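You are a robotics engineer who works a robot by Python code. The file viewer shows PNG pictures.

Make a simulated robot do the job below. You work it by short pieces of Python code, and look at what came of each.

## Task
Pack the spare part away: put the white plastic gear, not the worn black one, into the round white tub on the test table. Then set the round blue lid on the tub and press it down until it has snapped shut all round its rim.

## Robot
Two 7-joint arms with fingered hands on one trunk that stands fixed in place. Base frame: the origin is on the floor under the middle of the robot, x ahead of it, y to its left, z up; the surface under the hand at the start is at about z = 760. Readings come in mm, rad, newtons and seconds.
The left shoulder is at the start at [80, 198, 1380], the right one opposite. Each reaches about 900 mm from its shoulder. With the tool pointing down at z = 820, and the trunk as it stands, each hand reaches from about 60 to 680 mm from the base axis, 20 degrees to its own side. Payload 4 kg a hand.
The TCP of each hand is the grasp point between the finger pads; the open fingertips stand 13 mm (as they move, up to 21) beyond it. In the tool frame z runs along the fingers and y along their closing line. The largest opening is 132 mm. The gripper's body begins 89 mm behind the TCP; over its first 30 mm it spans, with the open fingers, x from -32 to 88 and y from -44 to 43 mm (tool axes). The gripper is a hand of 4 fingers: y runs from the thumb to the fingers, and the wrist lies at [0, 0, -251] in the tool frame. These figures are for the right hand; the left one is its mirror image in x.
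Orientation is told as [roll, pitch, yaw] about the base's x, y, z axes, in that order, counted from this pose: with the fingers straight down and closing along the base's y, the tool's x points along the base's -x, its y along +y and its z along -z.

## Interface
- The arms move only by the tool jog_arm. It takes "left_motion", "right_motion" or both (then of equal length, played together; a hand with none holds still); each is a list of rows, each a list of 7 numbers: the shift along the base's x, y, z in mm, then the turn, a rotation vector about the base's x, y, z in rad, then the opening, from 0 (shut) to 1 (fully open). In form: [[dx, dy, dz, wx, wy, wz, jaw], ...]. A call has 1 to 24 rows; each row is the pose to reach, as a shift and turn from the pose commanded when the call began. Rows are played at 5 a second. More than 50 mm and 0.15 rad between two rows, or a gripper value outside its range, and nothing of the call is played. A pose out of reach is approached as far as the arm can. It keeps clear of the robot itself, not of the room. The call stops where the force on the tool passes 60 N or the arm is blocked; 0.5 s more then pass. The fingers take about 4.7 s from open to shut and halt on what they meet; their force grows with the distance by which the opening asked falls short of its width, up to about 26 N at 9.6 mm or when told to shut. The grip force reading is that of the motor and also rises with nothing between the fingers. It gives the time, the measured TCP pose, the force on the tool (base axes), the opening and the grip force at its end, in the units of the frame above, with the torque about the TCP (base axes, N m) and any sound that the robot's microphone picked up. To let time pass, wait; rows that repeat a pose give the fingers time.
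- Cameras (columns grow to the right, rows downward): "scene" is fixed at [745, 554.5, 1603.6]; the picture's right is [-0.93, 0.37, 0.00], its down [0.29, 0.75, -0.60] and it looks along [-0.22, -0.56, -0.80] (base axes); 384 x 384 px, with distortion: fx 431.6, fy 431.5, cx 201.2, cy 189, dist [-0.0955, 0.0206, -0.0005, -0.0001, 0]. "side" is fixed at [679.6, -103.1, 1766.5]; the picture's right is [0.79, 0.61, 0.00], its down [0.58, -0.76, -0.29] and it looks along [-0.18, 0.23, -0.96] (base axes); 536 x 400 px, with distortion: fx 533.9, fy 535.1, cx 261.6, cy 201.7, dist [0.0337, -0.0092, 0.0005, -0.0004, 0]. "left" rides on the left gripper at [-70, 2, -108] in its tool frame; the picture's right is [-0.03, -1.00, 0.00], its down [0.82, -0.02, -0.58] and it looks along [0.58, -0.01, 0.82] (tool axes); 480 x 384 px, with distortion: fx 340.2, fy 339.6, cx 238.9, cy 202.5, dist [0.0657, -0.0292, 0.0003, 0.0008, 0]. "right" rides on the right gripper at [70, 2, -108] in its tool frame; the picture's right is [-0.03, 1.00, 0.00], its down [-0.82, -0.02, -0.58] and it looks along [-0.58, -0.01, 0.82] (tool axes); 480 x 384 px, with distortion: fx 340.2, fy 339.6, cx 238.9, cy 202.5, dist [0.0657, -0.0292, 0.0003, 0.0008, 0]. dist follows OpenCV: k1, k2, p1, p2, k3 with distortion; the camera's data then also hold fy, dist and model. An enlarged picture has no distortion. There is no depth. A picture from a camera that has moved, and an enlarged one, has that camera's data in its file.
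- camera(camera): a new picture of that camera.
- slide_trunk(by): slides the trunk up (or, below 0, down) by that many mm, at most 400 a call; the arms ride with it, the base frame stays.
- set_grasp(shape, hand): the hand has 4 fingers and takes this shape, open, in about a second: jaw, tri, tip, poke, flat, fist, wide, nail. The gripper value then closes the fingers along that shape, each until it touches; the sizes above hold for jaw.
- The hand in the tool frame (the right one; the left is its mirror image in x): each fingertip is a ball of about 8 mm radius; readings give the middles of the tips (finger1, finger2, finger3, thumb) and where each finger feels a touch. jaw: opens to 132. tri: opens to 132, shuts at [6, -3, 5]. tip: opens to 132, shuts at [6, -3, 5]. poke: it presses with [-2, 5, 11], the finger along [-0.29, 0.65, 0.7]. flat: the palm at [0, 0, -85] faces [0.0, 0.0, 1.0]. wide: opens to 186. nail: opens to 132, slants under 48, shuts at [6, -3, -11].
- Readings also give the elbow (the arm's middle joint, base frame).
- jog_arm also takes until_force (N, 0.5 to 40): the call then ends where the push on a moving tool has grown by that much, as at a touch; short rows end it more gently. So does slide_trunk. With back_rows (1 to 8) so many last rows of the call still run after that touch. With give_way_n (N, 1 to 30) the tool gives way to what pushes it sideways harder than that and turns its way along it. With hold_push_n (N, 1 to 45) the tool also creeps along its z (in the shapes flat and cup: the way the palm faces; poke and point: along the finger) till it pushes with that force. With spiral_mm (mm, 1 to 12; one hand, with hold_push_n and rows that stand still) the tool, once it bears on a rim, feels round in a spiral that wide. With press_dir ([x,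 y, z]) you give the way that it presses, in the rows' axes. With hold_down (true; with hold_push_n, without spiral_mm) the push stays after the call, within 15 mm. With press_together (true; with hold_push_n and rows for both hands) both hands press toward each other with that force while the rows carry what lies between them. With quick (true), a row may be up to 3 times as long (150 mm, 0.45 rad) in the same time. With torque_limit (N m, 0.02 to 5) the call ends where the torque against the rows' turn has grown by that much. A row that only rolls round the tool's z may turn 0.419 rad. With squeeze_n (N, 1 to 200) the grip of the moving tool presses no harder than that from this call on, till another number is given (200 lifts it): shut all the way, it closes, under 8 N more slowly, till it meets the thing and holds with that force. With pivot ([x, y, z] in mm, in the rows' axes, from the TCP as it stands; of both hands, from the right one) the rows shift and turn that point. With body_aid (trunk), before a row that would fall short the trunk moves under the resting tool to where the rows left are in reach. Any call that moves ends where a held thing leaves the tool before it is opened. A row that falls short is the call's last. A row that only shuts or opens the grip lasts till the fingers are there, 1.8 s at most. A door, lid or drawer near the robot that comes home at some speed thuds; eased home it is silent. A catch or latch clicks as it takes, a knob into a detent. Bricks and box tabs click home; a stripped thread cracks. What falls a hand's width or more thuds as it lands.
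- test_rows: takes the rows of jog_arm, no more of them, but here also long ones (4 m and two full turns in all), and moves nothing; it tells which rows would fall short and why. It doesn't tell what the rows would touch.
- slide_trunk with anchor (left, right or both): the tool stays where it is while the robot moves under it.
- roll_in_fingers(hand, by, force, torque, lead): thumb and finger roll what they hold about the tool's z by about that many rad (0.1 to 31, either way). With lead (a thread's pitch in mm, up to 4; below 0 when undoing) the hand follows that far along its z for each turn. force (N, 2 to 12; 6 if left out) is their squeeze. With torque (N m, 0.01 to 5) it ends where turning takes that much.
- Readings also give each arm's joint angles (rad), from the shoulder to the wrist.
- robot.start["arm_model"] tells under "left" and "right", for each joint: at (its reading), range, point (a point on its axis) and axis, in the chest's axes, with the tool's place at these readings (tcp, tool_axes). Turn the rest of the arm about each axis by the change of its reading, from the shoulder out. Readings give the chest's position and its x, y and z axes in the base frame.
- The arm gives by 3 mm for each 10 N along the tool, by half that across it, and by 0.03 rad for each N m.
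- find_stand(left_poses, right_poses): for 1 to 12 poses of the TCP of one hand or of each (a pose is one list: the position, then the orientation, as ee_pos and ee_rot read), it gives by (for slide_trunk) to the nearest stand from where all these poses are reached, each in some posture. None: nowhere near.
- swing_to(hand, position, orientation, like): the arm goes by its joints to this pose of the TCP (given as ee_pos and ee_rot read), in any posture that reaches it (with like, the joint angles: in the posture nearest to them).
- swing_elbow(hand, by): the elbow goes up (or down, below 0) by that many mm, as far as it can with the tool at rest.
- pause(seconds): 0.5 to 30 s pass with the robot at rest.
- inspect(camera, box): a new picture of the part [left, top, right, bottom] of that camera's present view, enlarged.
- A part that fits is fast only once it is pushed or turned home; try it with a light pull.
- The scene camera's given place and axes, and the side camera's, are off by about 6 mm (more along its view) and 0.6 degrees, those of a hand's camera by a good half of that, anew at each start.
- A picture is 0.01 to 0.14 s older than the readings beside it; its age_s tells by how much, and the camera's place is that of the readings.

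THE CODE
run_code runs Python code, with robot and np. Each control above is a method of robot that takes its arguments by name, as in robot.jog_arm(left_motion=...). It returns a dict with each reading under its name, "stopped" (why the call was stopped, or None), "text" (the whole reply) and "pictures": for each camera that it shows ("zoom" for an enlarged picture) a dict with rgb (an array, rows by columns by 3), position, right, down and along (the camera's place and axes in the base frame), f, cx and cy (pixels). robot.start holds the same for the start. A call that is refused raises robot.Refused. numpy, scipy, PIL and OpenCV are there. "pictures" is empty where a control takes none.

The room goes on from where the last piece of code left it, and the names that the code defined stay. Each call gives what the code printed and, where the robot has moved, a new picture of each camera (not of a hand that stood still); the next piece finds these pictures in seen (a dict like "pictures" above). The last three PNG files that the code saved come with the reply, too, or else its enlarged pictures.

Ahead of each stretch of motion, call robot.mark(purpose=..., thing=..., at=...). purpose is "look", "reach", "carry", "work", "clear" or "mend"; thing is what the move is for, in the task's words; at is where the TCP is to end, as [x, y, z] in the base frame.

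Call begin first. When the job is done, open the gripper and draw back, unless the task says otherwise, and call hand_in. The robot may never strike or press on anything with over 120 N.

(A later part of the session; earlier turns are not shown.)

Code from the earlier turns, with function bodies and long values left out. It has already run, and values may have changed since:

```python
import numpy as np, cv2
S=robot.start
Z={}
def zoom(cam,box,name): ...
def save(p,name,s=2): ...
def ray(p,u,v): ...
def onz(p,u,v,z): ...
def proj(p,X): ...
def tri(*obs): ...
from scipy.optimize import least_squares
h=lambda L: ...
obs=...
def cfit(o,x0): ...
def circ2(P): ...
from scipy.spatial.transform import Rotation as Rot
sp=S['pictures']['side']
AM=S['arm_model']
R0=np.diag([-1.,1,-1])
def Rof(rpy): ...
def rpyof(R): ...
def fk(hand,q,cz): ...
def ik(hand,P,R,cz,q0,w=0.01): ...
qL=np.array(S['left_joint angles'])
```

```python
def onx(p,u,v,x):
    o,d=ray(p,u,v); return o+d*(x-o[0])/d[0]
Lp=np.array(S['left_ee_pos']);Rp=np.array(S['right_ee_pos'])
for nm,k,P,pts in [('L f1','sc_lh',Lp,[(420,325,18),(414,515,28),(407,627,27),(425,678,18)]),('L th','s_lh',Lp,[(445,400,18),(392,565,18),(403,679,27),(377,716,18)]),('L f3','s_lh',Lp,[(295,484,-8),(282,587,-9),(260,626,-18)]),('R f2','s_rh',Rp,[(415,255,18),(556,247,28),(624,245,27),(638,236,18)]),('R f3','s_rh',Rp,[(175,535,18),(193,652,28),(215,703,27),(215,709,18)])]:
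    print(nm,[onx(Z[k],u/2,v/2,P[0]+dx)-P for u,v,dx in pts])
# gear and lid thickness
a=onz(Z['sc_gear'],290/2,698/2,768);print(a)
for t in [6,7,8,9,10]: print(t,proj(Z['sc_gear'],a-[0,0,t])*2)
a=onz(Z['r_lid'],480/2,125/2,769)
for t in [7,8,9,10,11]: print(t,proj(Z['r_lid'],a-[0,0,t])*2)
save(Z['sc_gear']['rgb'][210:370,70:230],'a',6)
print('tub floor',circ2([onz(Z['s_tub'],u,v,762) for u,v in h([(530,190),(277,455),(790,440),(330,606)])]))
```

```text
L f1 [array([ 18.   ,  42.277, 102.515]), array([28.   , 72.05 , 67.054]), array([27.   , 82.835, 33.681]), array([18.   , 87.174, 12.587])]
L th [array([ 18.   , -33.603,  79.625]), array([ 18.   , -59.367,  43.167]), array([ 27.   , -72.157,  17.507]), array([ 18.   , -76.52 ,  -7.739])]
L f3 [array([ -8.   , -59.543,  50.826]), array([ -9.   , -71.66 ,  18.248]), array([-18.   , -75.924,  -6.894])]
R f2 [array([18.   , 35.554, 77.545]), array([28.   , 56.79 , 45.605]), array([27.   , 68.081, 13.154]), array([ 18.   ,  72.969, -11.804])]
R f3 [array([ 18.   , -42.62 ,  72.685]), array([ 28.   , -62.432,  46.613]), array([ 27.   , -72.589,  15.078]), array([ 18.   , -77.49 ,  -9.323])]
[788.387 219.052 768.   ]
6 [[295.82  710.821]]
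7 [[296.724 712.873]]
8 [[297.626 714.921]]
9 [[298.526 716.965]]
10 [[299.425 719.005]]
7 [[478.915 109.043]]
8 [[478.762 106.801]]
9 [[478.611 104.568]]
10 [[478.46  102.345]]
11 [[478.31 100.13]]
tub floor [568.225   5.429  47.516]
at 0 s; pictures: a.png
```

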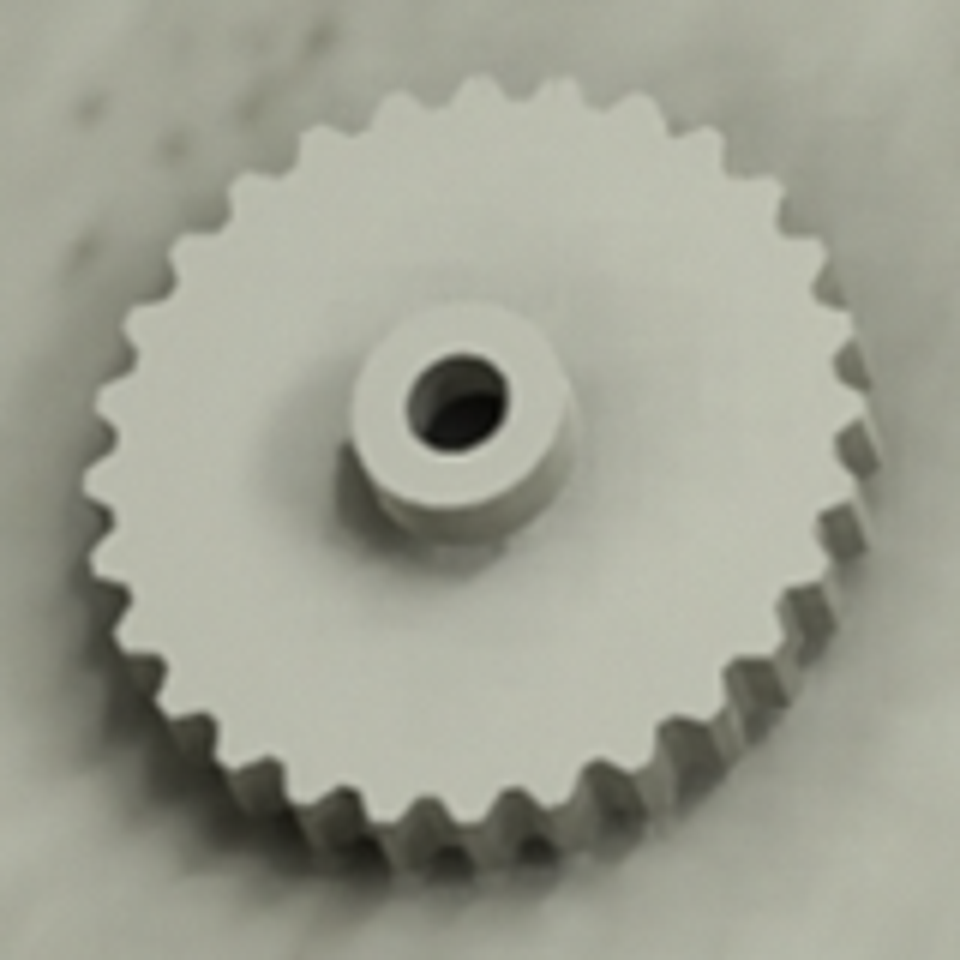

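```python
for drop in [180,200,220,240]:
    for pitch in [-0.35,-0.4,-0.45,-0.5]:
        R=Rof([0,pitch,0]); T=np.array([794,194,768.5])-R@np.array([18,0,5.])
        d=T+[0,0,drop]-Lp
        rows=[list(d*s+[0,0,60*(1-s**6)*min(1,3*s)])+[0,pitch*s,0,0.5] for s in np.linspace(0,1,13)[1:]]
        r=robot.test_rows(left_motion=rows); print(drop,pitch,T,r['text'][:420])
```

```text
180 -0.35 [809.194 194.    779.369] left hand would fall short: row 12 (row 12: the arm is stretched; short by 25.0 mm and 0.017 rad; the last pose is in reach with the trunk moved by -100.0 mm; with body_aid the robot looks for a place from which the rows are in reach)
left fingertips at the last pose, as now bent (base frame): [[826.0, 268.0, 962.0], [792.0, 268.0, 950.0], [792.0, 120.0, 950.0], [826.0, 120.0, 962.0]]
180 -0.4 [808.632 194.    780.115] left hand would fall short: row 12 (row 12: the arm is stretched; short by 12.0 mm and 0.0 rad; the last pose is in reach with the trunk moved by -50.0 mm; with body_aid the robot looks for a place from which the rows are in reach)
left fingertips at the last pose, as now bent (base frame): [[826.0, 268.0, 964.0], [792.0, 268.0, 950.0], [792.0, 120.0, 950.0], [826.0, 120.0, 964.0]]
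180 -0.45 [808.033 194.    780.832] every row is in reach
left fingertips at the last pose, as now bent (base frame): [[825.0, 268.0, 965.0], [792.0, 268.0, 950.0], [792.0, 120.0, 950.0], [825.0, 120.0, 965.0]]
180 -0.5 [807.399 194.    781.518] every row is in reach
left fingertips at the last pose, as now bent (base frame): [[824.0, 268.0, 967.0], [792.0, 268.0, 950.0], [792.0, 120.0, 950.0], [824.0, 120.0, 967.0]]
200 -0.35 [809.194 194.    779.369] left hand would fall short: row 12 (row 12: the arm is stretched; short by 18.0 mm and 0.017 rad; the last pose is in reach with the trunk moved by -100.0 mm; with body_aid the robot looks for a place from which the rows are in reach)
left fingertips at the last pose, as now bent (base frame): [[826.0, 268.0, 982.0], [792.0, 268.0, 970.0], [792.0, 120.0, 970.0], [826.0, 120.0, 982.0]]
200 -0.4 [808.632 194.    780.115] left hand would fall short: row 12 (row 12: the arm is stretched; short by 5.0 mm and 0.0 rad; the last pose is in reach with the trunk moved by -50.0 mm; with body_aid the robot looks for a place from which the rows are in reach)
left fingertips at the last pose, as now bent (base frame): [[826.0, 268.0, 984.0], [792.0, 268.0, 970.0], [792.0, 120.0, 970.0], [826.0, 120.0, 984.0]]
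200 -0.45 [808.033 194.    780.832] every row is in reach
left fingertips at the last pose, as now bent (base frame): [[825.0, 268.0, 985.0], [792.0, 268.0, 970.0], [792.0, 120.0, 970.0], [825.0, 120.0, 985.0]]
200 -0.5 [807.399 194.    781.518] every row is in reach
left fingertips at the last pose, as now bent (base frame): [[824.0, 268.0, 987.0], [792.0, 268.0, 970.0], [792.0, 120.0, 970.0], [824.0, 120.0, 987.0]]
220 -0.35 [809.194 194.    779.369] left hand would fall short: row 12 (row 12: the arm is stretched; short by 13.0 mm and 0.0 rad; the last pose is in reach with the trunk moved by -50.0 mm; with body_aid the robot looks for a place from which the rows are in reach)
left fingertips at the last pose, as now bent (base frame): [[826.0, 268.0, 1002.0], [792.0, 268.0, 990.0], [792.0, 120.0, 990.0], [826.0, 120.0, 1002.0]]
220 -0.4 [808.632 194.    780.115] every row is in reach
left fingertips at the last pose, as now bent (base frame): [[826.0, 268.0, 1004.0], [792.0, 268.0, 990.0], [792.0, 120.0, 990.0], [826.0, 120.0, 1004.0]]
220 -0.45 [808.033 194.    780.832] every row is in reach
left fingertips at the last pose, as now bent (base frame): [[825.0, 268.0, 1005.0], [792.0, 268.0, 990.0], [792.0, 120.0, 990.0], [825.0, 120.0, 1005.0]]
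220 -0.5 [807.399 194.    781.518] every row is in reach
left fingertips at the last pose, as now bent (base frame): [[824.0, 268.0, 1007.0], [792.0, 268.0, 990.0], [792.0, 120.0, 990.0], [824.0, 120.0, 1007.0]]
240 -0.35 [809.194 194.    779.369] left hand would fall short: row 12 (row 12: the arm is stretched; short by 8.0 mm and 0.0 rad; the last pose is in reach with the trunk moved by -50.0 mm; with body_aid the robot looks for a place from which the rows are in reach)
left fingertips at the last pose, as now bent (base frame): [[826.0, 268.0, 1022.0], [792.0, 268.0, 1010.0], [792.0, 120.0, 1010.0], [826.0, 120.0, 1022.0]]
240 -0.4 [808.632 194.    780.115] every row is in reach
left fingertips at the last pose, as now bent (base frame): [[826.0, 268.0, 1024.0], [792.0, 268.0, 1010.0], [792.0, 120.0, 1010.0], [826.0, 120.0, 1024.0]]
240 -0.45 [808.033 194.    780.832] every row is in reach
left fingertips at the last pose, as now bent (base frame): [[825.0, 268.0, 1025.0], [792.0, 268.0, 1010.0], [792.0, 120.0, 1010.0], [825.0, 120.0, 1025.0]]
240 -0.5 [807.399 194.    781.518] every row is in reach
left fingertips at the last pose, as now bent (base frame): [[824.0, 268.0, 1027.0], [792.0, 268.0, 1010.0], [792.0, 120.0, 1010.0], [824.0, 120.0, 1027.0]]
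at 0 s; pictures: scene, side
```

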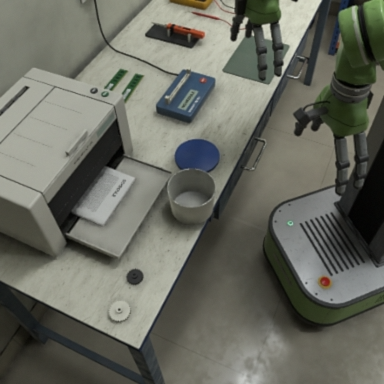

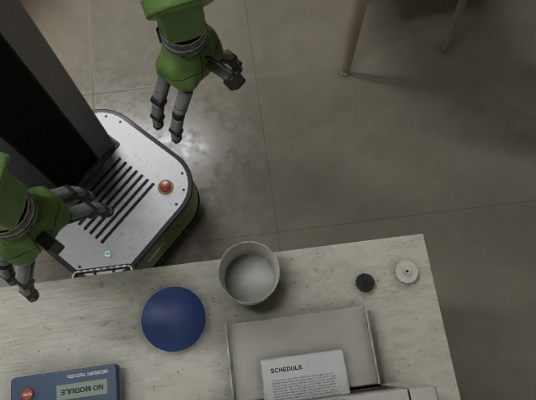

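```python
from scipy.spatial.transform import Slerp
from scipy.special import comb
CMD={'left':[Lp.copy(),Rof([0,0,0]),1.0],'right':[Rp.copy(),Rof([0,0,0]),1.0]}
def path(hand,P,R=None,jaw=None,n=12,via=(),ease=True,rot_end=1.0,jaw_end=1.0):
    P0,R0_,j0=CMD[hand]; R=R0_ if R is None else R; jaw=j0 if jaw is None else jaw
    C=np.array([P0,*via,P],float);k=len(C)-1;w=Rot.from_matrix(R@R0_.T).as_rotvec();rows=[]
    for i in range(1,n+1):
        t=i/n; s=(0.35*t+0.65*(3*t*t-2*t**3)) if ease else t
        X=sum(comb(k,j)*s**j*(1-s)**(k-j)*C[j] for j in range(k+1))
        rows.append([float(a) for a in [*(X-P0),*(w*min(1,s/rot_end)),j0+(jaw-j0)*min(1,t/jaw_end)]])
    return rows,[np.array(P,float),R,jaw]
def show(r,hands=('left','right')):
    print('t',r.get('time_s'),'stopped:',r['stopped'],'chest',r.get('chest position'))
    for l in r['text'].split('\n'):
        if any(l.startswith(x) for x in hands) or not l.startswith(('left_','right_','chest','time_s','trunk')): print('  ',l)
Rg=Rof([0,-0.45,0]); Tg=np.array([794,194,768.5])-Rg@np.array([18,0,5.])
pre=Tg+[-14,0,42]
robot.mark(purpose='reach',thing='white plastic gear',at=[float(a) for a in pre])
r=robot.slide_trunk(by=-220); show(r)
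for hd in CMD: CMD[hd][0]=np.array(r[hd+'_ee_pos'])
rows,new=path('left',pre,Rg,0.5,n=16,via=[[600,190,870]])
t=robot.test_rows(left_motion=rows);print(t['text'])
if 'every row' in t['text'] and not r['stopped']:
    r=robot.jog_arm(left_motion=rows);CMD['left']=new;show(r)
```

```text
t 3.2 stopped: None chest [0.5, -0.1, 1163.8]
   left_ee_pos: [354.6, 154.2, 798.2]
   left_ee_rot: [0.0, 0.001, -0.001]
   left_force: [0.2, 1.1, -0.7]
   left_torque: [-0.02, 0.01, 0.02]
   left_gripper_width: 131.7
   left_grip_force: 0.0
   left_shape: jaw
   left_fingertips: [[-18.2, 74.3, 4.7], [18.3, 74.2, 4.9], [19.2, -74.0, 5.6], [-18.4, -74.3, 4.5]]
   left_joint angles: [-0.148, -0.967, 1.576, 1.403, 1.99, 2.702, -2.574]
   left_elbow: [70.7, 198.7, 954.0]
   right_ee_pos: [360.1, -143.9, 819.2]
   right_ee_rot: [-0.001, -0.001, -0.001]
   right_force: [-0.2, 0.4, -0.6]
   right_torque: [0.03, 0.04, 0.01]
   right_gripper_width: 131.8
   right_grip_force: 0.0
   right_shape: jaw
   right_fingertips: [[17.9, 73.8, 4.8], [-18.0, 74.6, 4.8], [-18.2, -74.0, 5.8], [17.8, -74.2, 4.2]]
   right_joint angles: [-0.188, -0.937, 1.623, 1.379, 1.833, 2.875, 0.452]
   right_elbow: [78.5, -200.4, 955.7]
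every row is in reach
left fingertips at the last pose, as now bent (base frame): [[813.0, 270.0, 826.0], [780.0, 270.0, 811.0], [780.0, 122.0, 811.0], [813.0, 122.0, 826.0]]
t 7.4 stopped: None chest [1.7, -0.2, 1164.7]
   left_ee_pos: [794.4, 197.1, 823.3]
   left_ee_rot: [-0.001, -0.447, 0.003]
   left_force: [0.3, 0.4, 0.3]
   left_torque: [-0.01, 0.01, 0.01]
   left_gripper_width: 65.9
   left_grip_force: 0.0
   left_shape: jaw
   left_fingertips: [[-18.5, 41.2, 5.3], [17.7, 40.9, 4.8], [18.2, -41.1, 4.9], [-17.9, -40.9, 5.7]]
   left_joint angles: [-0.002, 0.848, 0.393, 0.504, 2.691, 1.541, -2.019]
   left_elbow: [377.6, 198.9, 1032.2]
   right_ee_pos: [360.4, -143.9, 818.9]
   right_ee_rot: [-0.001, 0.001, 0.0]
   right_force: [-0.4, -0.1, -0.9]
   right_torque: [0.02, 0.02, 0.0]
   right_gripper_width: 131.8
   right_grip_force: 0.0
   right_shape: jaw
   right_fingertips: [[17.9, 73.8, 4.8], [-18.0, 74.6, 4.8], [-18.2, -74.0, 5.8], [17.8, -74.2, 4.2]]
   right_joint angles: [-0.19, -0.948, 1.628, 1.381, 1.845, 2.861, 0.466]
   right_elbow: [73.3, -199.6, 959.0]
   left joints allow a turn about the tool's z of: [1.047, -5.061]
at 7 s; pictures: scene, right, left, side
```

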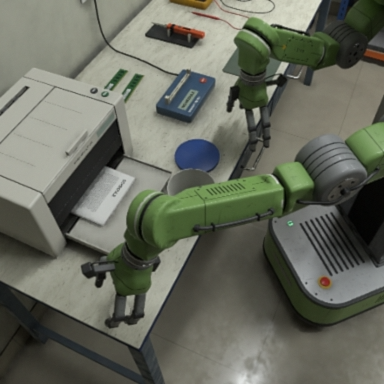

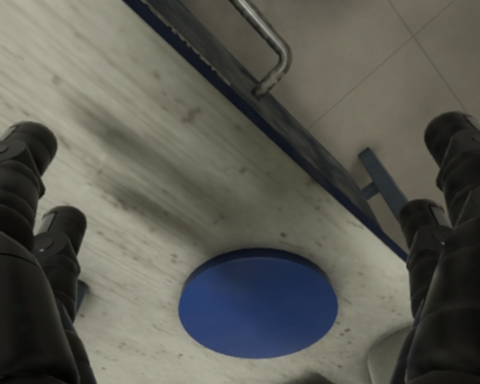

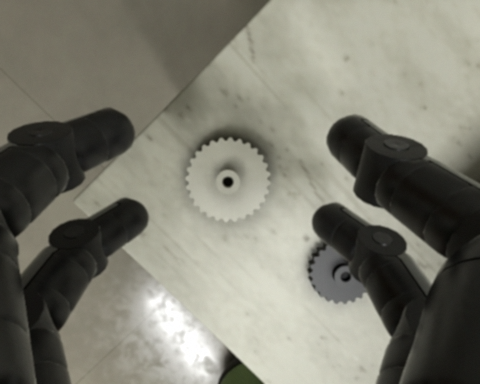

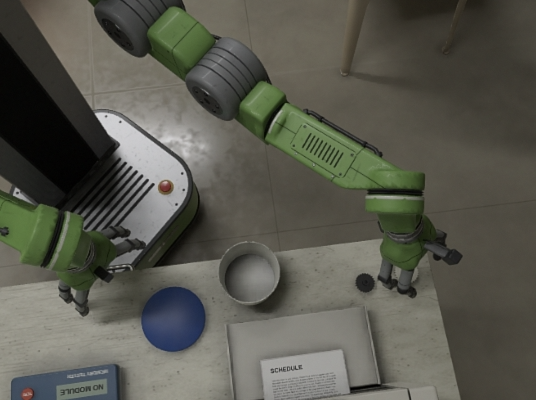

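```python
last=r
pl=seen['left'];pr=seen['right'];Z['l1']=pl;Z['r2']=pr
save(zoom('left',[90,95,390,300],'l_gear'),'a',2)
save(zoom('right',[160,225,360,384],'r_lid2'),'b',2)
save(zoom('side',[345,215,475,315],'s_lh2'),'c',2)
def tips(r,hd): return np.array(r[hd+'_ee_pos'])+np.array(r[hd+'_fingertips'])@Rof(r[hd+'_ee_rot']).T
print(tips(r,'left'),proj(Z['l_gear'],tips(r,'left'))*2+.5,proj(Z['s_lh2'],tips(r,'left'))*2+.5)
for z in [770,774,778]: print(onz(pl,228,182,z),onz(pl,346,277,z))
for z in [764,768,772]: print(z,circ2([onz(pl,u,v,z) for u,v in [(186,180),(271,180),(228,138),(228,222)]]))
```

```text
[[813.267 238.351 826.48 ]
 [780.409 237.953 811.284]
 [780.212 155.952 811.051]
 [813.11  156.25  825.934]] [[ 99.487 168.018]
 [150.552 436.621]
 [791.224 450.015]
 [849.203 187.086]] [[756.6   301.814]
 [613.094 230.601]
 [415.376 513.166]
 [556.982 592.573]]
[789.762 201.798 770.   ] [738.279 135.774 770.   ]
[790.201 201.733 774.   ] [739.868 137.184 774.   ]
[790.639 201.668 778.   ] [741.456 138.594 778.   ]
764 [789.695 201.58   23.081]
768 [790.121 201.522  22.582]
772 [790.547 201.464  22.083]
at 7 s; pictures: a.png, b.png, c.png
```

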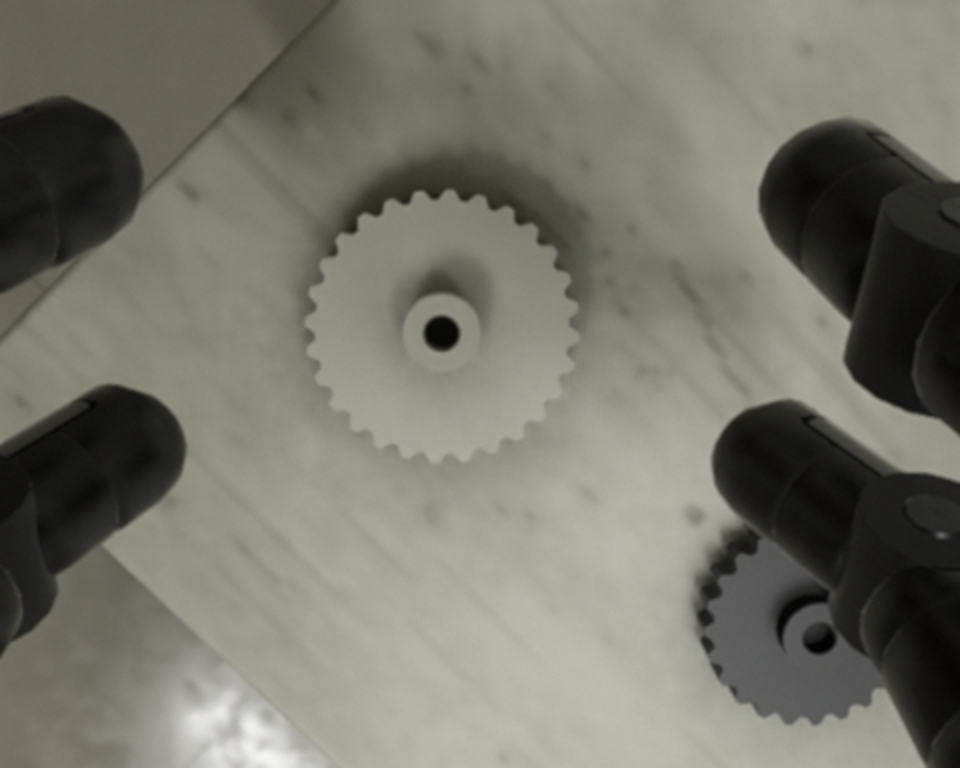

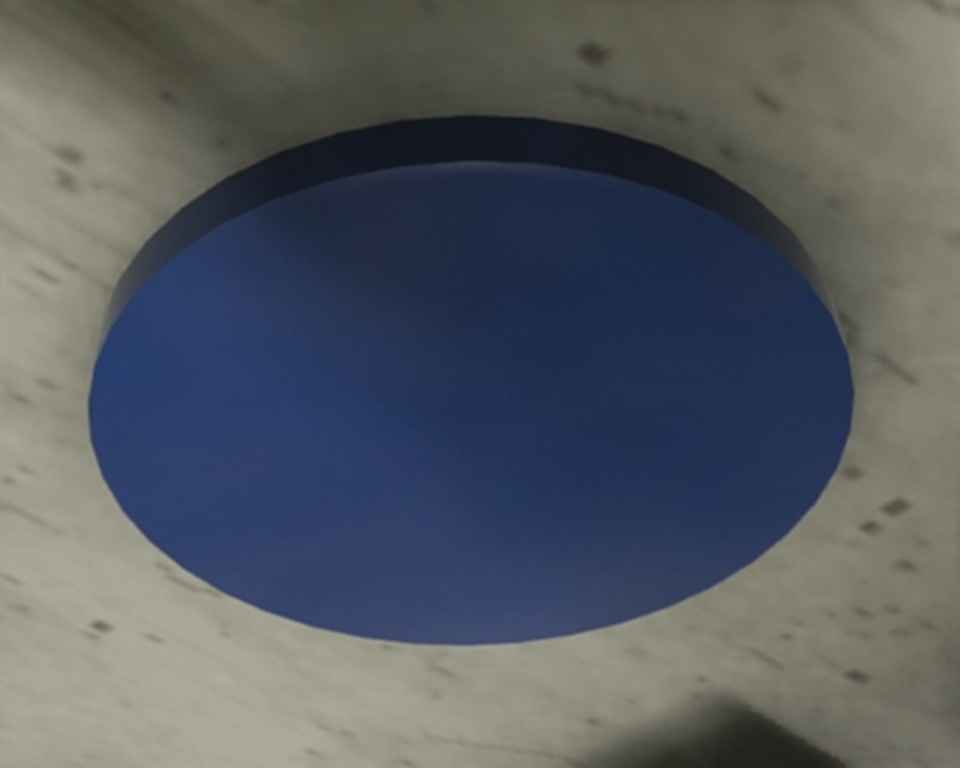

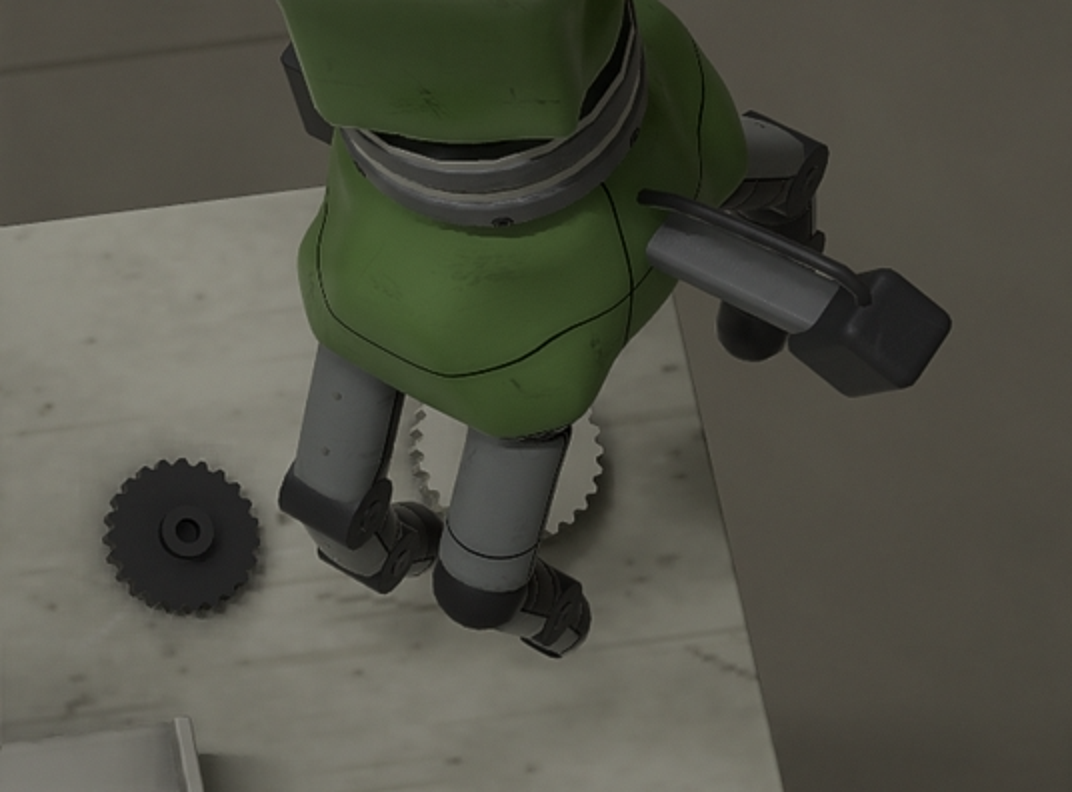

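```python
m=[((575,40),(592,52)),((860,548),(896,507)),((838,574),(870,527)),((818,507),(852,472)),((153,701),(100,627)),((152,147),(68,154)),((874,622),(905,566))]
for a,b in m: print(tri((Z['r_lid'],*h(a)),(Z['r_lid2'],*h(b))))
o={'r_lid':obs['lid']['r_lid'],'r_lid2':h([(475,161),(88,410),(854,395),(460,645)])}
print(cfit(o,[500,-135,770,58]))
print(proj(pr,tips(r,'right'))*2+.5)
save(pr,'a',2)
```

```text
(array([ 433.123, -118.662,  761.812]), [0.4, 0.4])
(array([533.976, -63.122, 762.19 ]), [0.2, 0.2])
(array([539.864, -66.671, 761.966]), [0.3, 0.3])
(array([524.947, -71.63 , 761.692]), [0.2, 0.2])
(array([ 566.842, -200.724,  761.584]), [0.3, 0.3])
(array([ 450.84 , -190.816,  760.432]), [0.4, 0.4])
(array([551.037, -58.965, 762.191]), [0.2, 0.2])
(array([ 501.588, -134.911,  770.558,   57.586]), array([-0.091,  0.284, -0.34 , -0.023,  0.052, -0.255,  0.371,  0.002]))
[[901.405 265.496]
 [846.183 428.827]
 [131.119 442.547]
 [ 59.534 289.521]]
at 7 s; pictures: a.png
```

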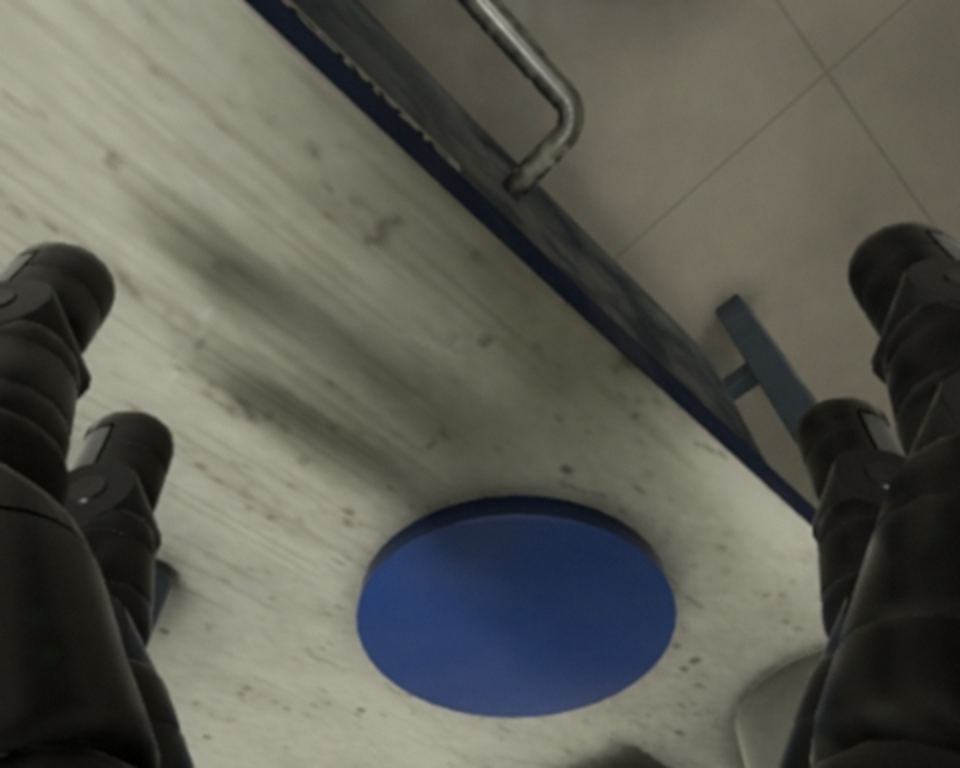

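```python
CMD['left'][0]=np.array(last['left_ee_pos'])
Tg=np.array([791.8,198.7,769.0])-Rg@np.array([18,0,5.])
robot.mark(purpose='reach',thing='white plastic gear',at=[float(a) for a in Tg])
rows,new=path('left',Tg+[0,0,5],Rg,0.44,n=6,via=[Tg+[-1,0,22]])
for k in range(1,7): rows.append(list(np.array(rows[5])+[0,0,-k*1.0,0,0,0,0]))
r=robot.jog_arm(left_motion=[[float(a) for a in x] for x in rows],until_force=2.5);show(r,('left',));last=r
print(tips(r,'left'))
save(zoom('left',[90,150,390,355],'l_gear2'),'a',2)
save(zoom('scene',[85,270,159,344],'sc_gear2'),'b',2)
```

```text
t 10.8 stopped: stopped in row 12 (left hand): the force on the tool changed by as much as was asked; the commanded pose now lies on the row's line, as far along as the tool got chest [1.7, -0.3, 1164.6]
   left_ee_pos: [806.5, 197.0, 783.2]
   left_ee_rot: [-0.001, -0.447, 0.003]
   left_force: [0.2, -0.1, 1.5]
   left_torque: [0.04, 0.03, 0.02]
   left_gripper_width: 58.3
   left_grip_force: 0.0
   left_shape: jaw
   left_fingertips: [[-18.2, 37.5, 4.7], [17.8, 37.0, 5.5], [18.5, -37.3, 5.1], [-18.4, -37.3, 5.6]]
   left_touch: [-, [22.8, 37.2, 14.2], -, -]
   left_joint angles: [0.002, 0.99, 0.188, 0.412, 2.763, 1.347, -1.951]
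   left_elbow: [391.4, 197.0, 1040.1]
   left joints allow a turn about the tool's z of: [1.047, -4.887]
   stopped in row 12 (left hand): the force on the tool changed by as much as was asked; the commanded pose now lies on the row's line, as far along as the tool got
[[824.847 234.55  786.795]
 [792.731 233.953 770.513]
 [792.118 159.652 770.638]
 [825.609 159.752 786.137]]
at 11 s; pictures: scene, left, side, a.png, b.png
```

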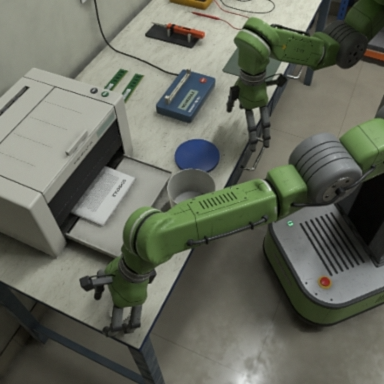

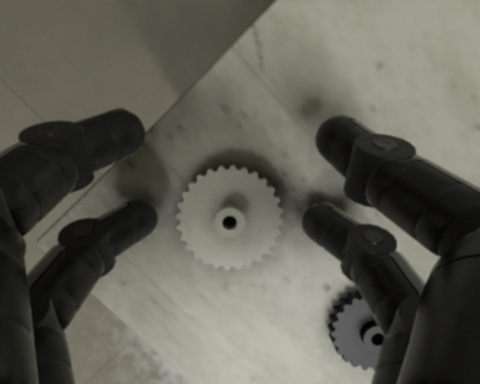

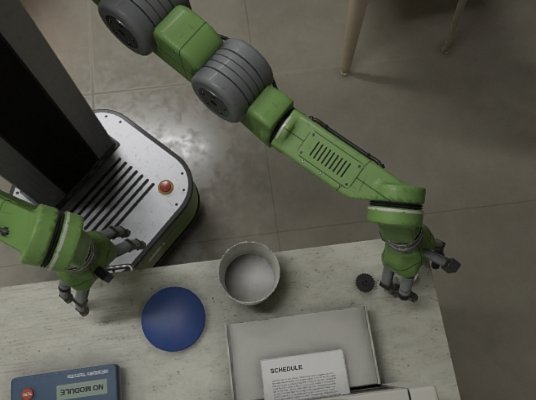

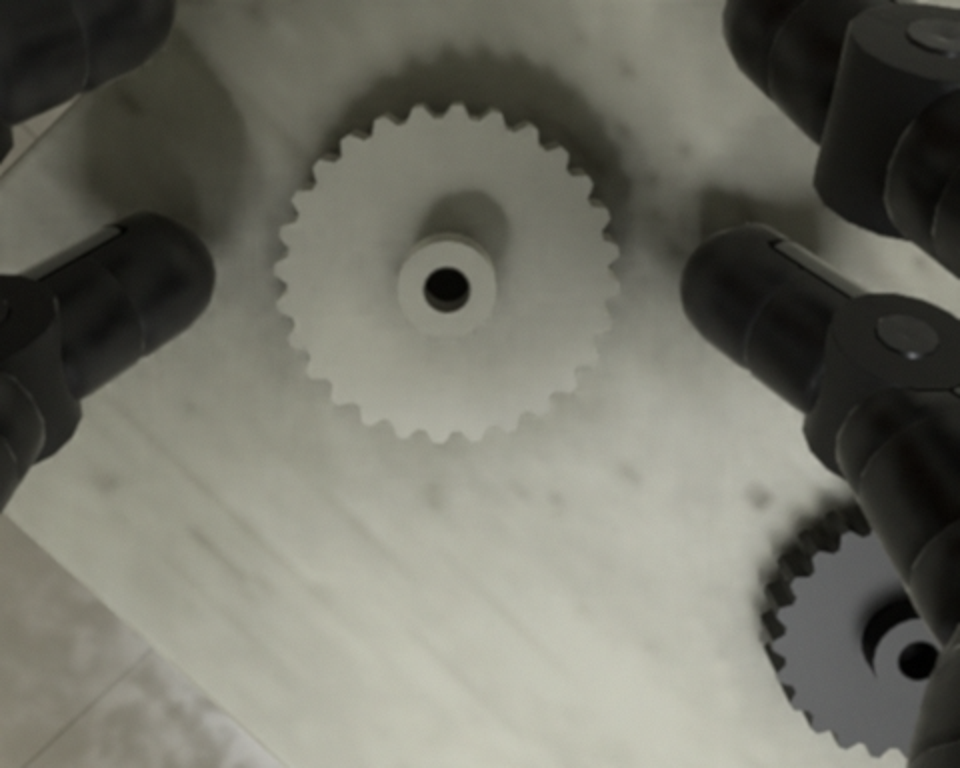

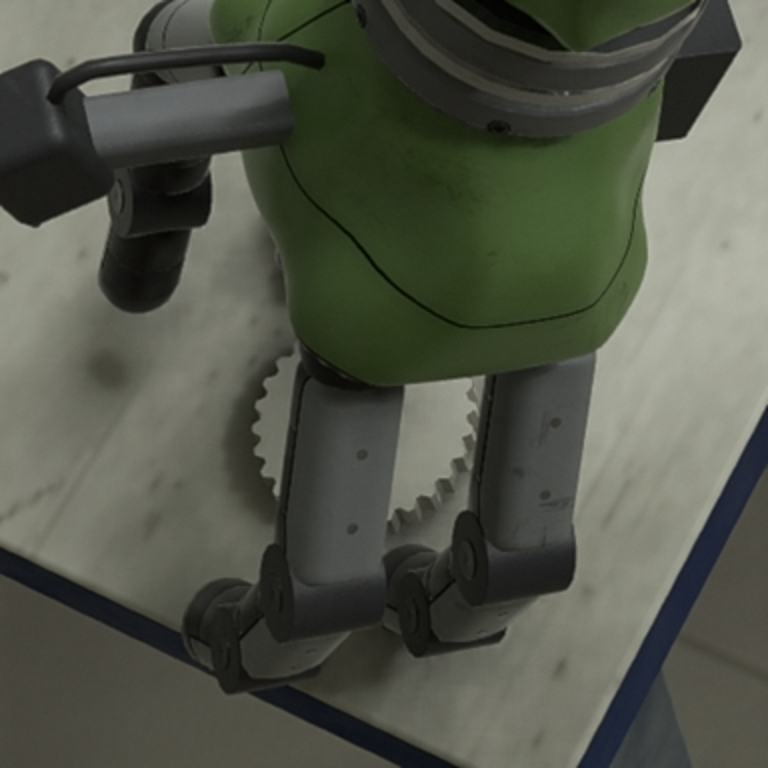

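```python
robot.mark(purpose='reach',thing='white plastic gear',at=[807.0,197.0,783.5])
r=robot.jog_arm(left_motion=[[0.5,0,0.3,0,0,0,0.35],[0.5,0,0.3,0,0,0,0.25]],squeeze_n=10);show(r,('left',));last=r
print(tips(r,'left'))
save(zoom('left',[90,150,390,355],'l_gear3'),'a',2)
```

```text
t 12.3 stopped: None chest [1.6, 0.7, 1164.5]
   left_ee_pos: [806.5, 198.0, 787.0]
   left_ee_rot: [-0.001, -0.449, 0.002]
   left_force: [-0.5, -0.3, 5.7]
   left_torque: [-0.03, 0.08, -0.03]
   left_gripper_width: 32.0
   left_grip_force: 0.1
   left_shape: jaw
   left_fingertips: [[-18.4, 24.3, 5.8], [17.9, 22.6, 5.7], [18.3, -23.4, 5.6], [-18.7, -24.6, 5.7]]
   left_touch: [-, [21.5, 22.8, 11.5], [21.4, -22.2, 11.8], -]
   left_joint angles: [0.002, 0.991, 0.192, 0.414, 2.761, 1.353, -1.953]
   left_elbow: [390.1, 196.1, 1041.1]
   left joints allow a turn about the tool's z of: [1.047, -4.887]
[[825.556 222.332 789.74 ]
 [792.813 220.567 774.075]
 [792.481 174.566 774.033]
 [825.859 173.433 790.004]]
at 12 s; pictures: scene, left, side, a.png
```

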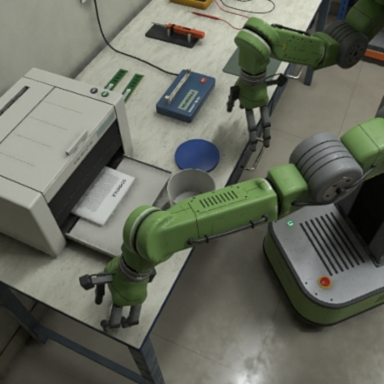

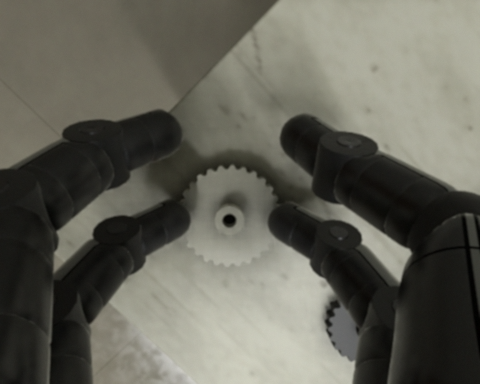

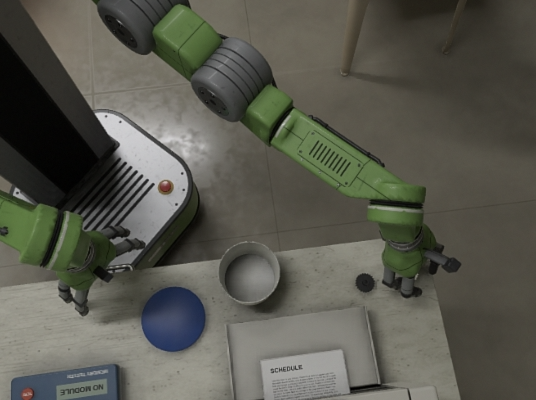

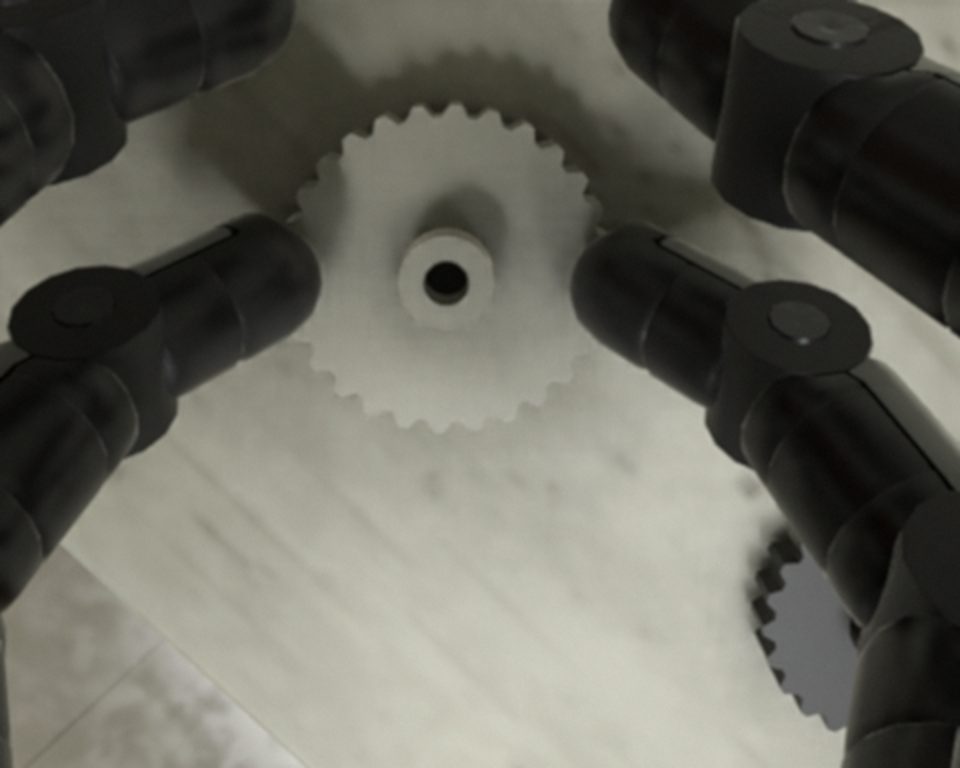

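```python
m=[((695,515),(760,495),(750,488)),((433,512),(435,495),(434,483)),((588,493),(628,472),(622,462)),((315,93),(128,100),None)]
for a,b,c in m[:3]: print('table',tri((Z['l_gear'],*h(a)),(Z['l_gear2'],*h(b))))
print('hub',tri((Z['l_gear'],*h((441,333))),(Z['l_gear2'],*h((447,289)))))
print('black hub',tri((Z['l_gear'],*h((819,638))),(Z['l_gear2'],*h((918,661)))))
g1=h([(305,322),(579,305),(450,188),(437,464)]);g2=h([(274,268),(621,283),(458,103),(440,443)]);g3=h([(456,102),(440,433),(345,138),(588,178)])
for z in [764,766,768,770,772]:
    print(z,[circ2([onz(Z[k],u,v,z) for u,v in g]) for k,g in [('l_gear',g1),('l_gear2',g2),('l_gear3',g3)]])
for k in ['l_gear','l_gear2','l_gear3']: print(Z[k]['position'],Z[k]['along'],Z[k]['f'])
save(zoom('left',[140,180,220,244],'x1'),'a',2)
save(zoom('scene',[95,290,145,340],'x2'),'b',2)
save(zoom('side',[370,255,437,305],'x3'),'c',2)
```

```text
table (array([756.546, 154.777, 756.247]), [0.9, 0.9])
table (array([755.859, 202.597, 756.097]), [0.5, 0.5])
table (array([760.54 , 174.68 , 757.825]), [0.7, 0.7])
hub (array([789.605, 201.407, 767.055]), [0.6, 0.6])
black hub (array([739.717, 136.051, 772.077]), [0.8, 0.8])
764 [array([789.94 , 201.731,  23.304]), array([790.535, 200.738,  23.545]), array([789.663, 201.131,  23.277])]
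766 [array([790.15 , 201.701,  23.052]), array([790.975, 200.715,  23.223]), array([790.09 , 201.115,  22.965])]
768 [array([790.36 , 201.67 ,  22.801]), array([791.415, 200.693,  22.9  ]), array([790.517, 201.098,  22.653])]
770 [array([790.571, 201.639,  22.549]), array([791.856, 200.671,  22.578]), array([790.943, 201.082,  22.341])]
772 [array([790.781, 201.609,  22.297]), array([792.296, 200.648,  22.256]), array([791.37 , 201.065,  22.029])]
[809.4 198.9 949.1] [-0.168 -0.017 -0.986] 550.5
[822.7 199.1 910.1] [-0.168 -0.015 -0.986] 551.3
[821.5 199.9 913.2] [-0.166 -0.018 -0.986] 551.3
at 12 s; pictures: a.png, b.png, c.png
```

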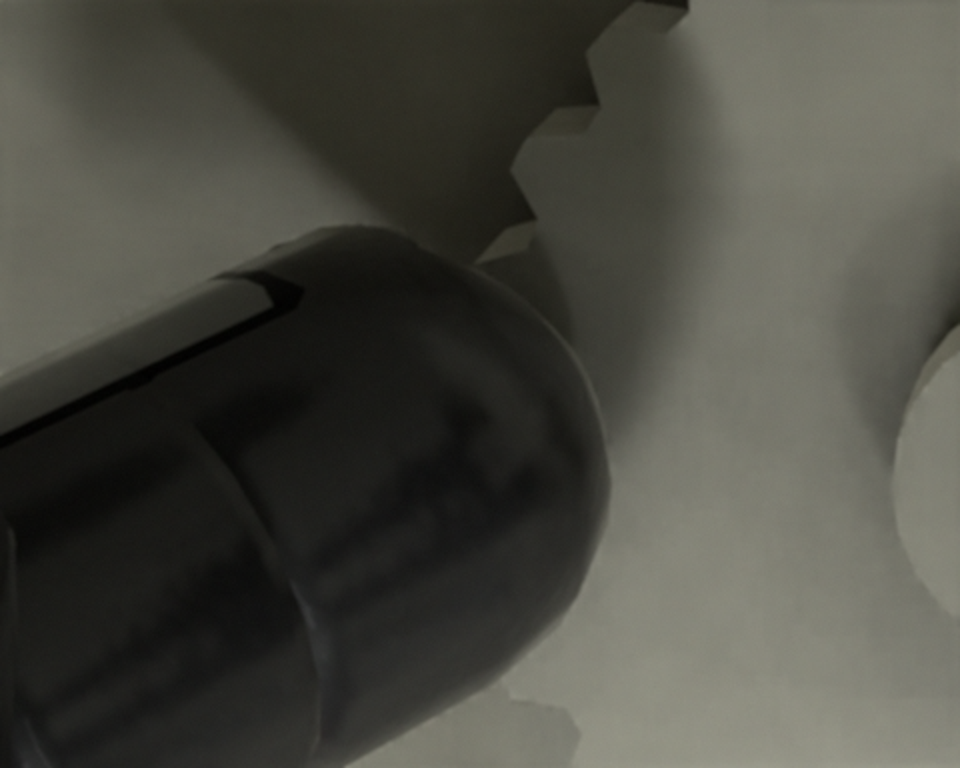

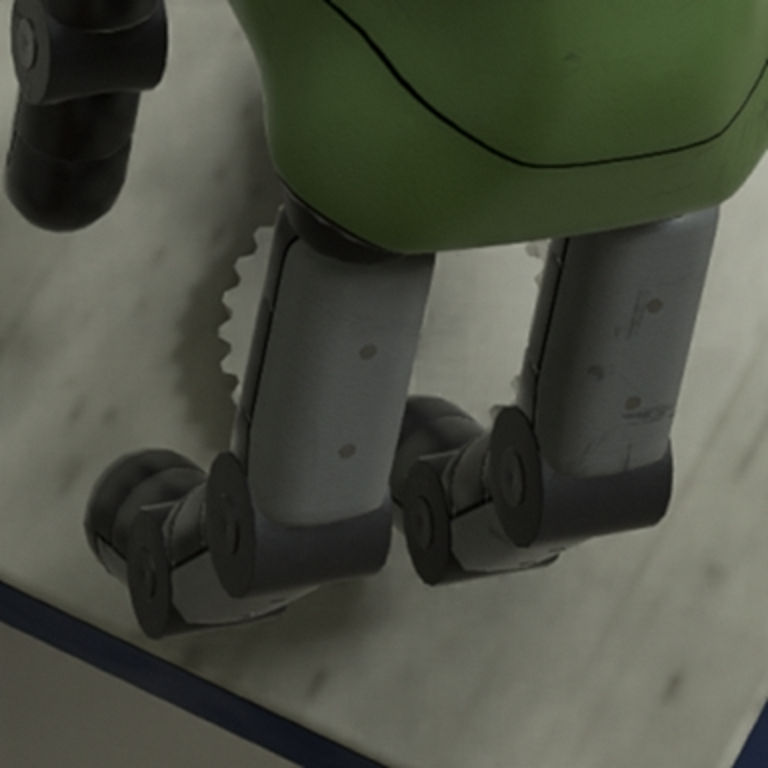

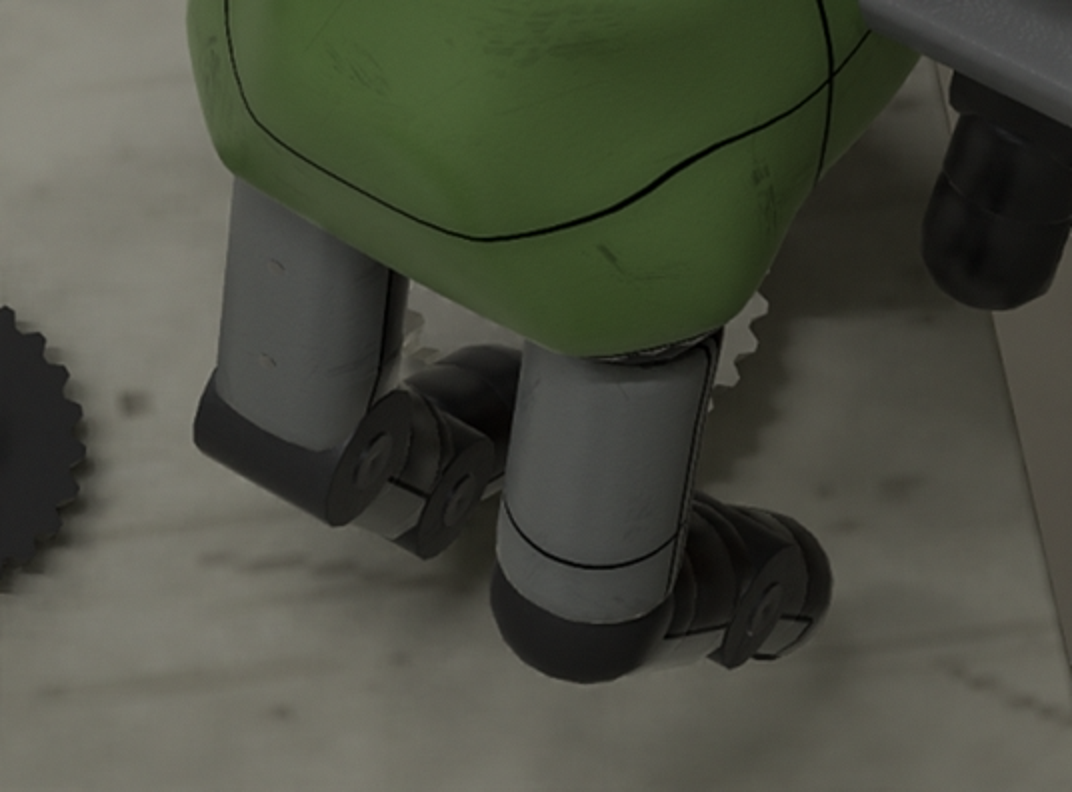

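```python
robot.mark(purpose='mend',thing='white plastic gear',at=[807.0,198.0,782.5])
r=robot.jog_arm(left_motion=[[0,0,0,0,0,0,0.40],[0.3,0,-2,0,0,0,0.40],[0.5,0,-3.5,0,0,0,0.40]]);show(r,('left',));last=r
print(tips(r,'left'))
save(zoom('left',[130,150,330,300],'l_gear4'),'a',2)
```

```text
t 14.7 stopped: None chest [2.0, 0.9, 1164.4]
   left_ee_pos: [806.9, 197.5, 782.5]
   left_ee_rot: [0.0, -0.449, 0.003]
   left_force: [0.2, 0.2, 4.2]
   left_torque: [0.14, 0.04, 0.0]
   left_gripper_width: 52.5
   left_grip_force: 0.1
   left_shape: jaw
   left_fingertips: [[-18.5, 34.1, 5.2], [17.8, 35.2, 4.2], [17.9, -33.4, 4.6], [-18.4, -33.6, 5.6]]
   left_touch: [-, [23.1, 36.0, 14.1], [22.9, -34.9, 14.6], -]
   left_joint angles: [0.0, 1.004, 0.173, 0.407, 2.765, 1.335, -1.944]
   left_elbow: [392.9, 195.7, 1041.8]
   left joints allow a turn about the tool's z of: [1.047, -4.887]
[[825.721 231.657 785.846]
 [792.582 232.657 770.99 ]
 [792.871 164.058 770.586]
 [826.008 163.957 785.442]]
at 15 s; pictures: scene, left, side, a.png
```

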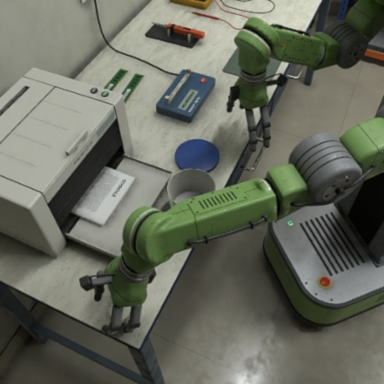

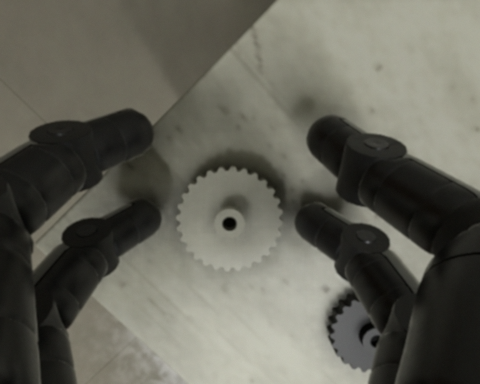

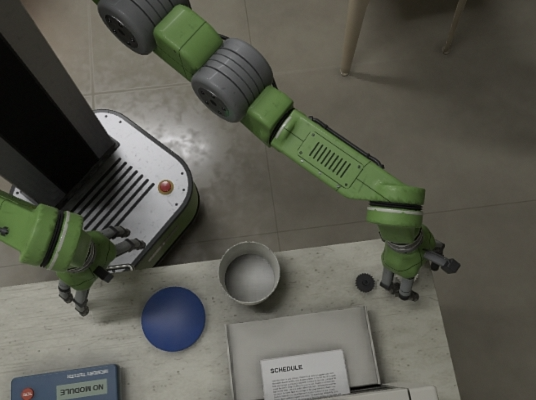

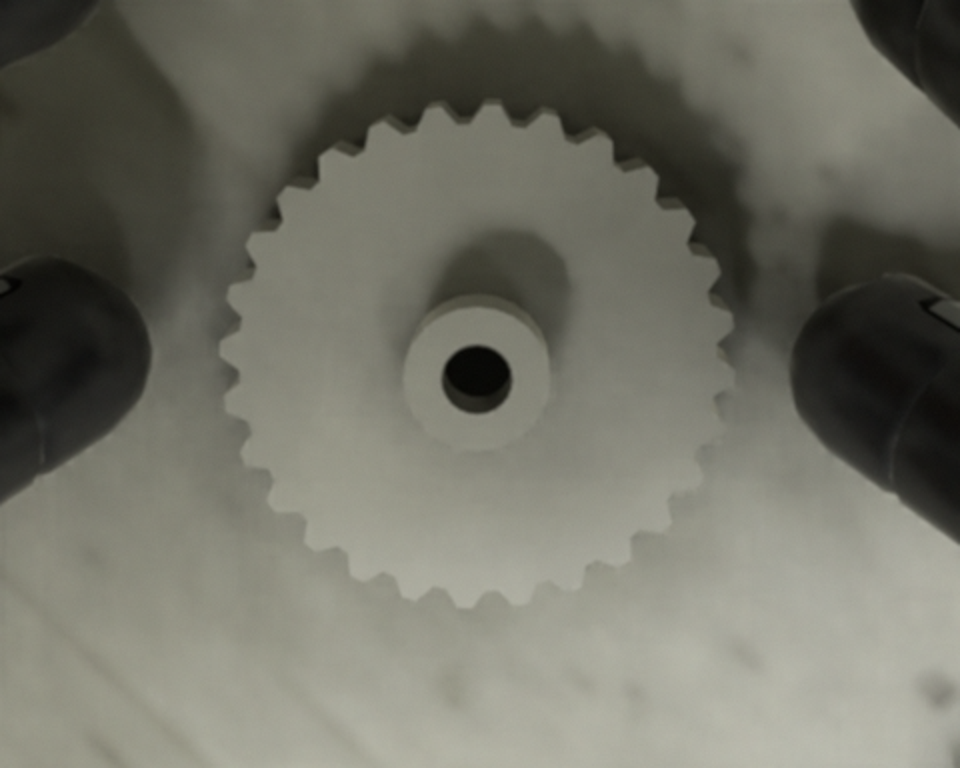

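```python
robot.mark(purpose='reach',thing='white plastic gear',at=[807.0,197.5,782.5])
r=robot.jog_arm(left_motion=[[0,0,-0.5,0,0,0,0.29]]*3,squeeze_n=6);show(r,('left',));last=r
print(tips(r,'left'))
save(zoom('left',[130,150,330,300],'l_gear5'),'a',2)
```

```text
t 16.4 stopped: None chest [1.5, 0.9, 1164.4]
   left_ee_pos: [806.6, 197.6, 782.7]
   left_ee_rot: [0.0, -0.451, 0.003]
   left_force: [-1.3, 0.5, 6.4]
   left_mean force: [-0.39, 0.89, 5.35]
   left_torque: [0.14, 0.12, 0.03]
   left_gripper_width: 37.4
   left_grip_force: 0.1
   left_shape: jaw
   left_fingertips: [[-18.4, 26.9, 5.1], [17.4, 28.3, 4.9], [18.1, -28.6, 5.9], [-18.2, -26.1, 5.2]]
   left_touch: [-, [21.7, 27.2, 13.1], [20.8, -23.4, 11.3], -]
   left_joint angles: [0.0, 1.004, 0.173, 0.407, 2.765, 1.335, -1.944]
   left_elbow: [388.4, 196.0, 1042.9]
   left joints allow a turn about the tool's z of: [1.047, -4.887]
[[825.302 224.556 786.13 ]
 [792.991 225.859 770.706]
 [792.967 168.959 769.501]
 [825.325 171.556 785.953]]
at 17 s; pictures: scene, left, side, a.png
```

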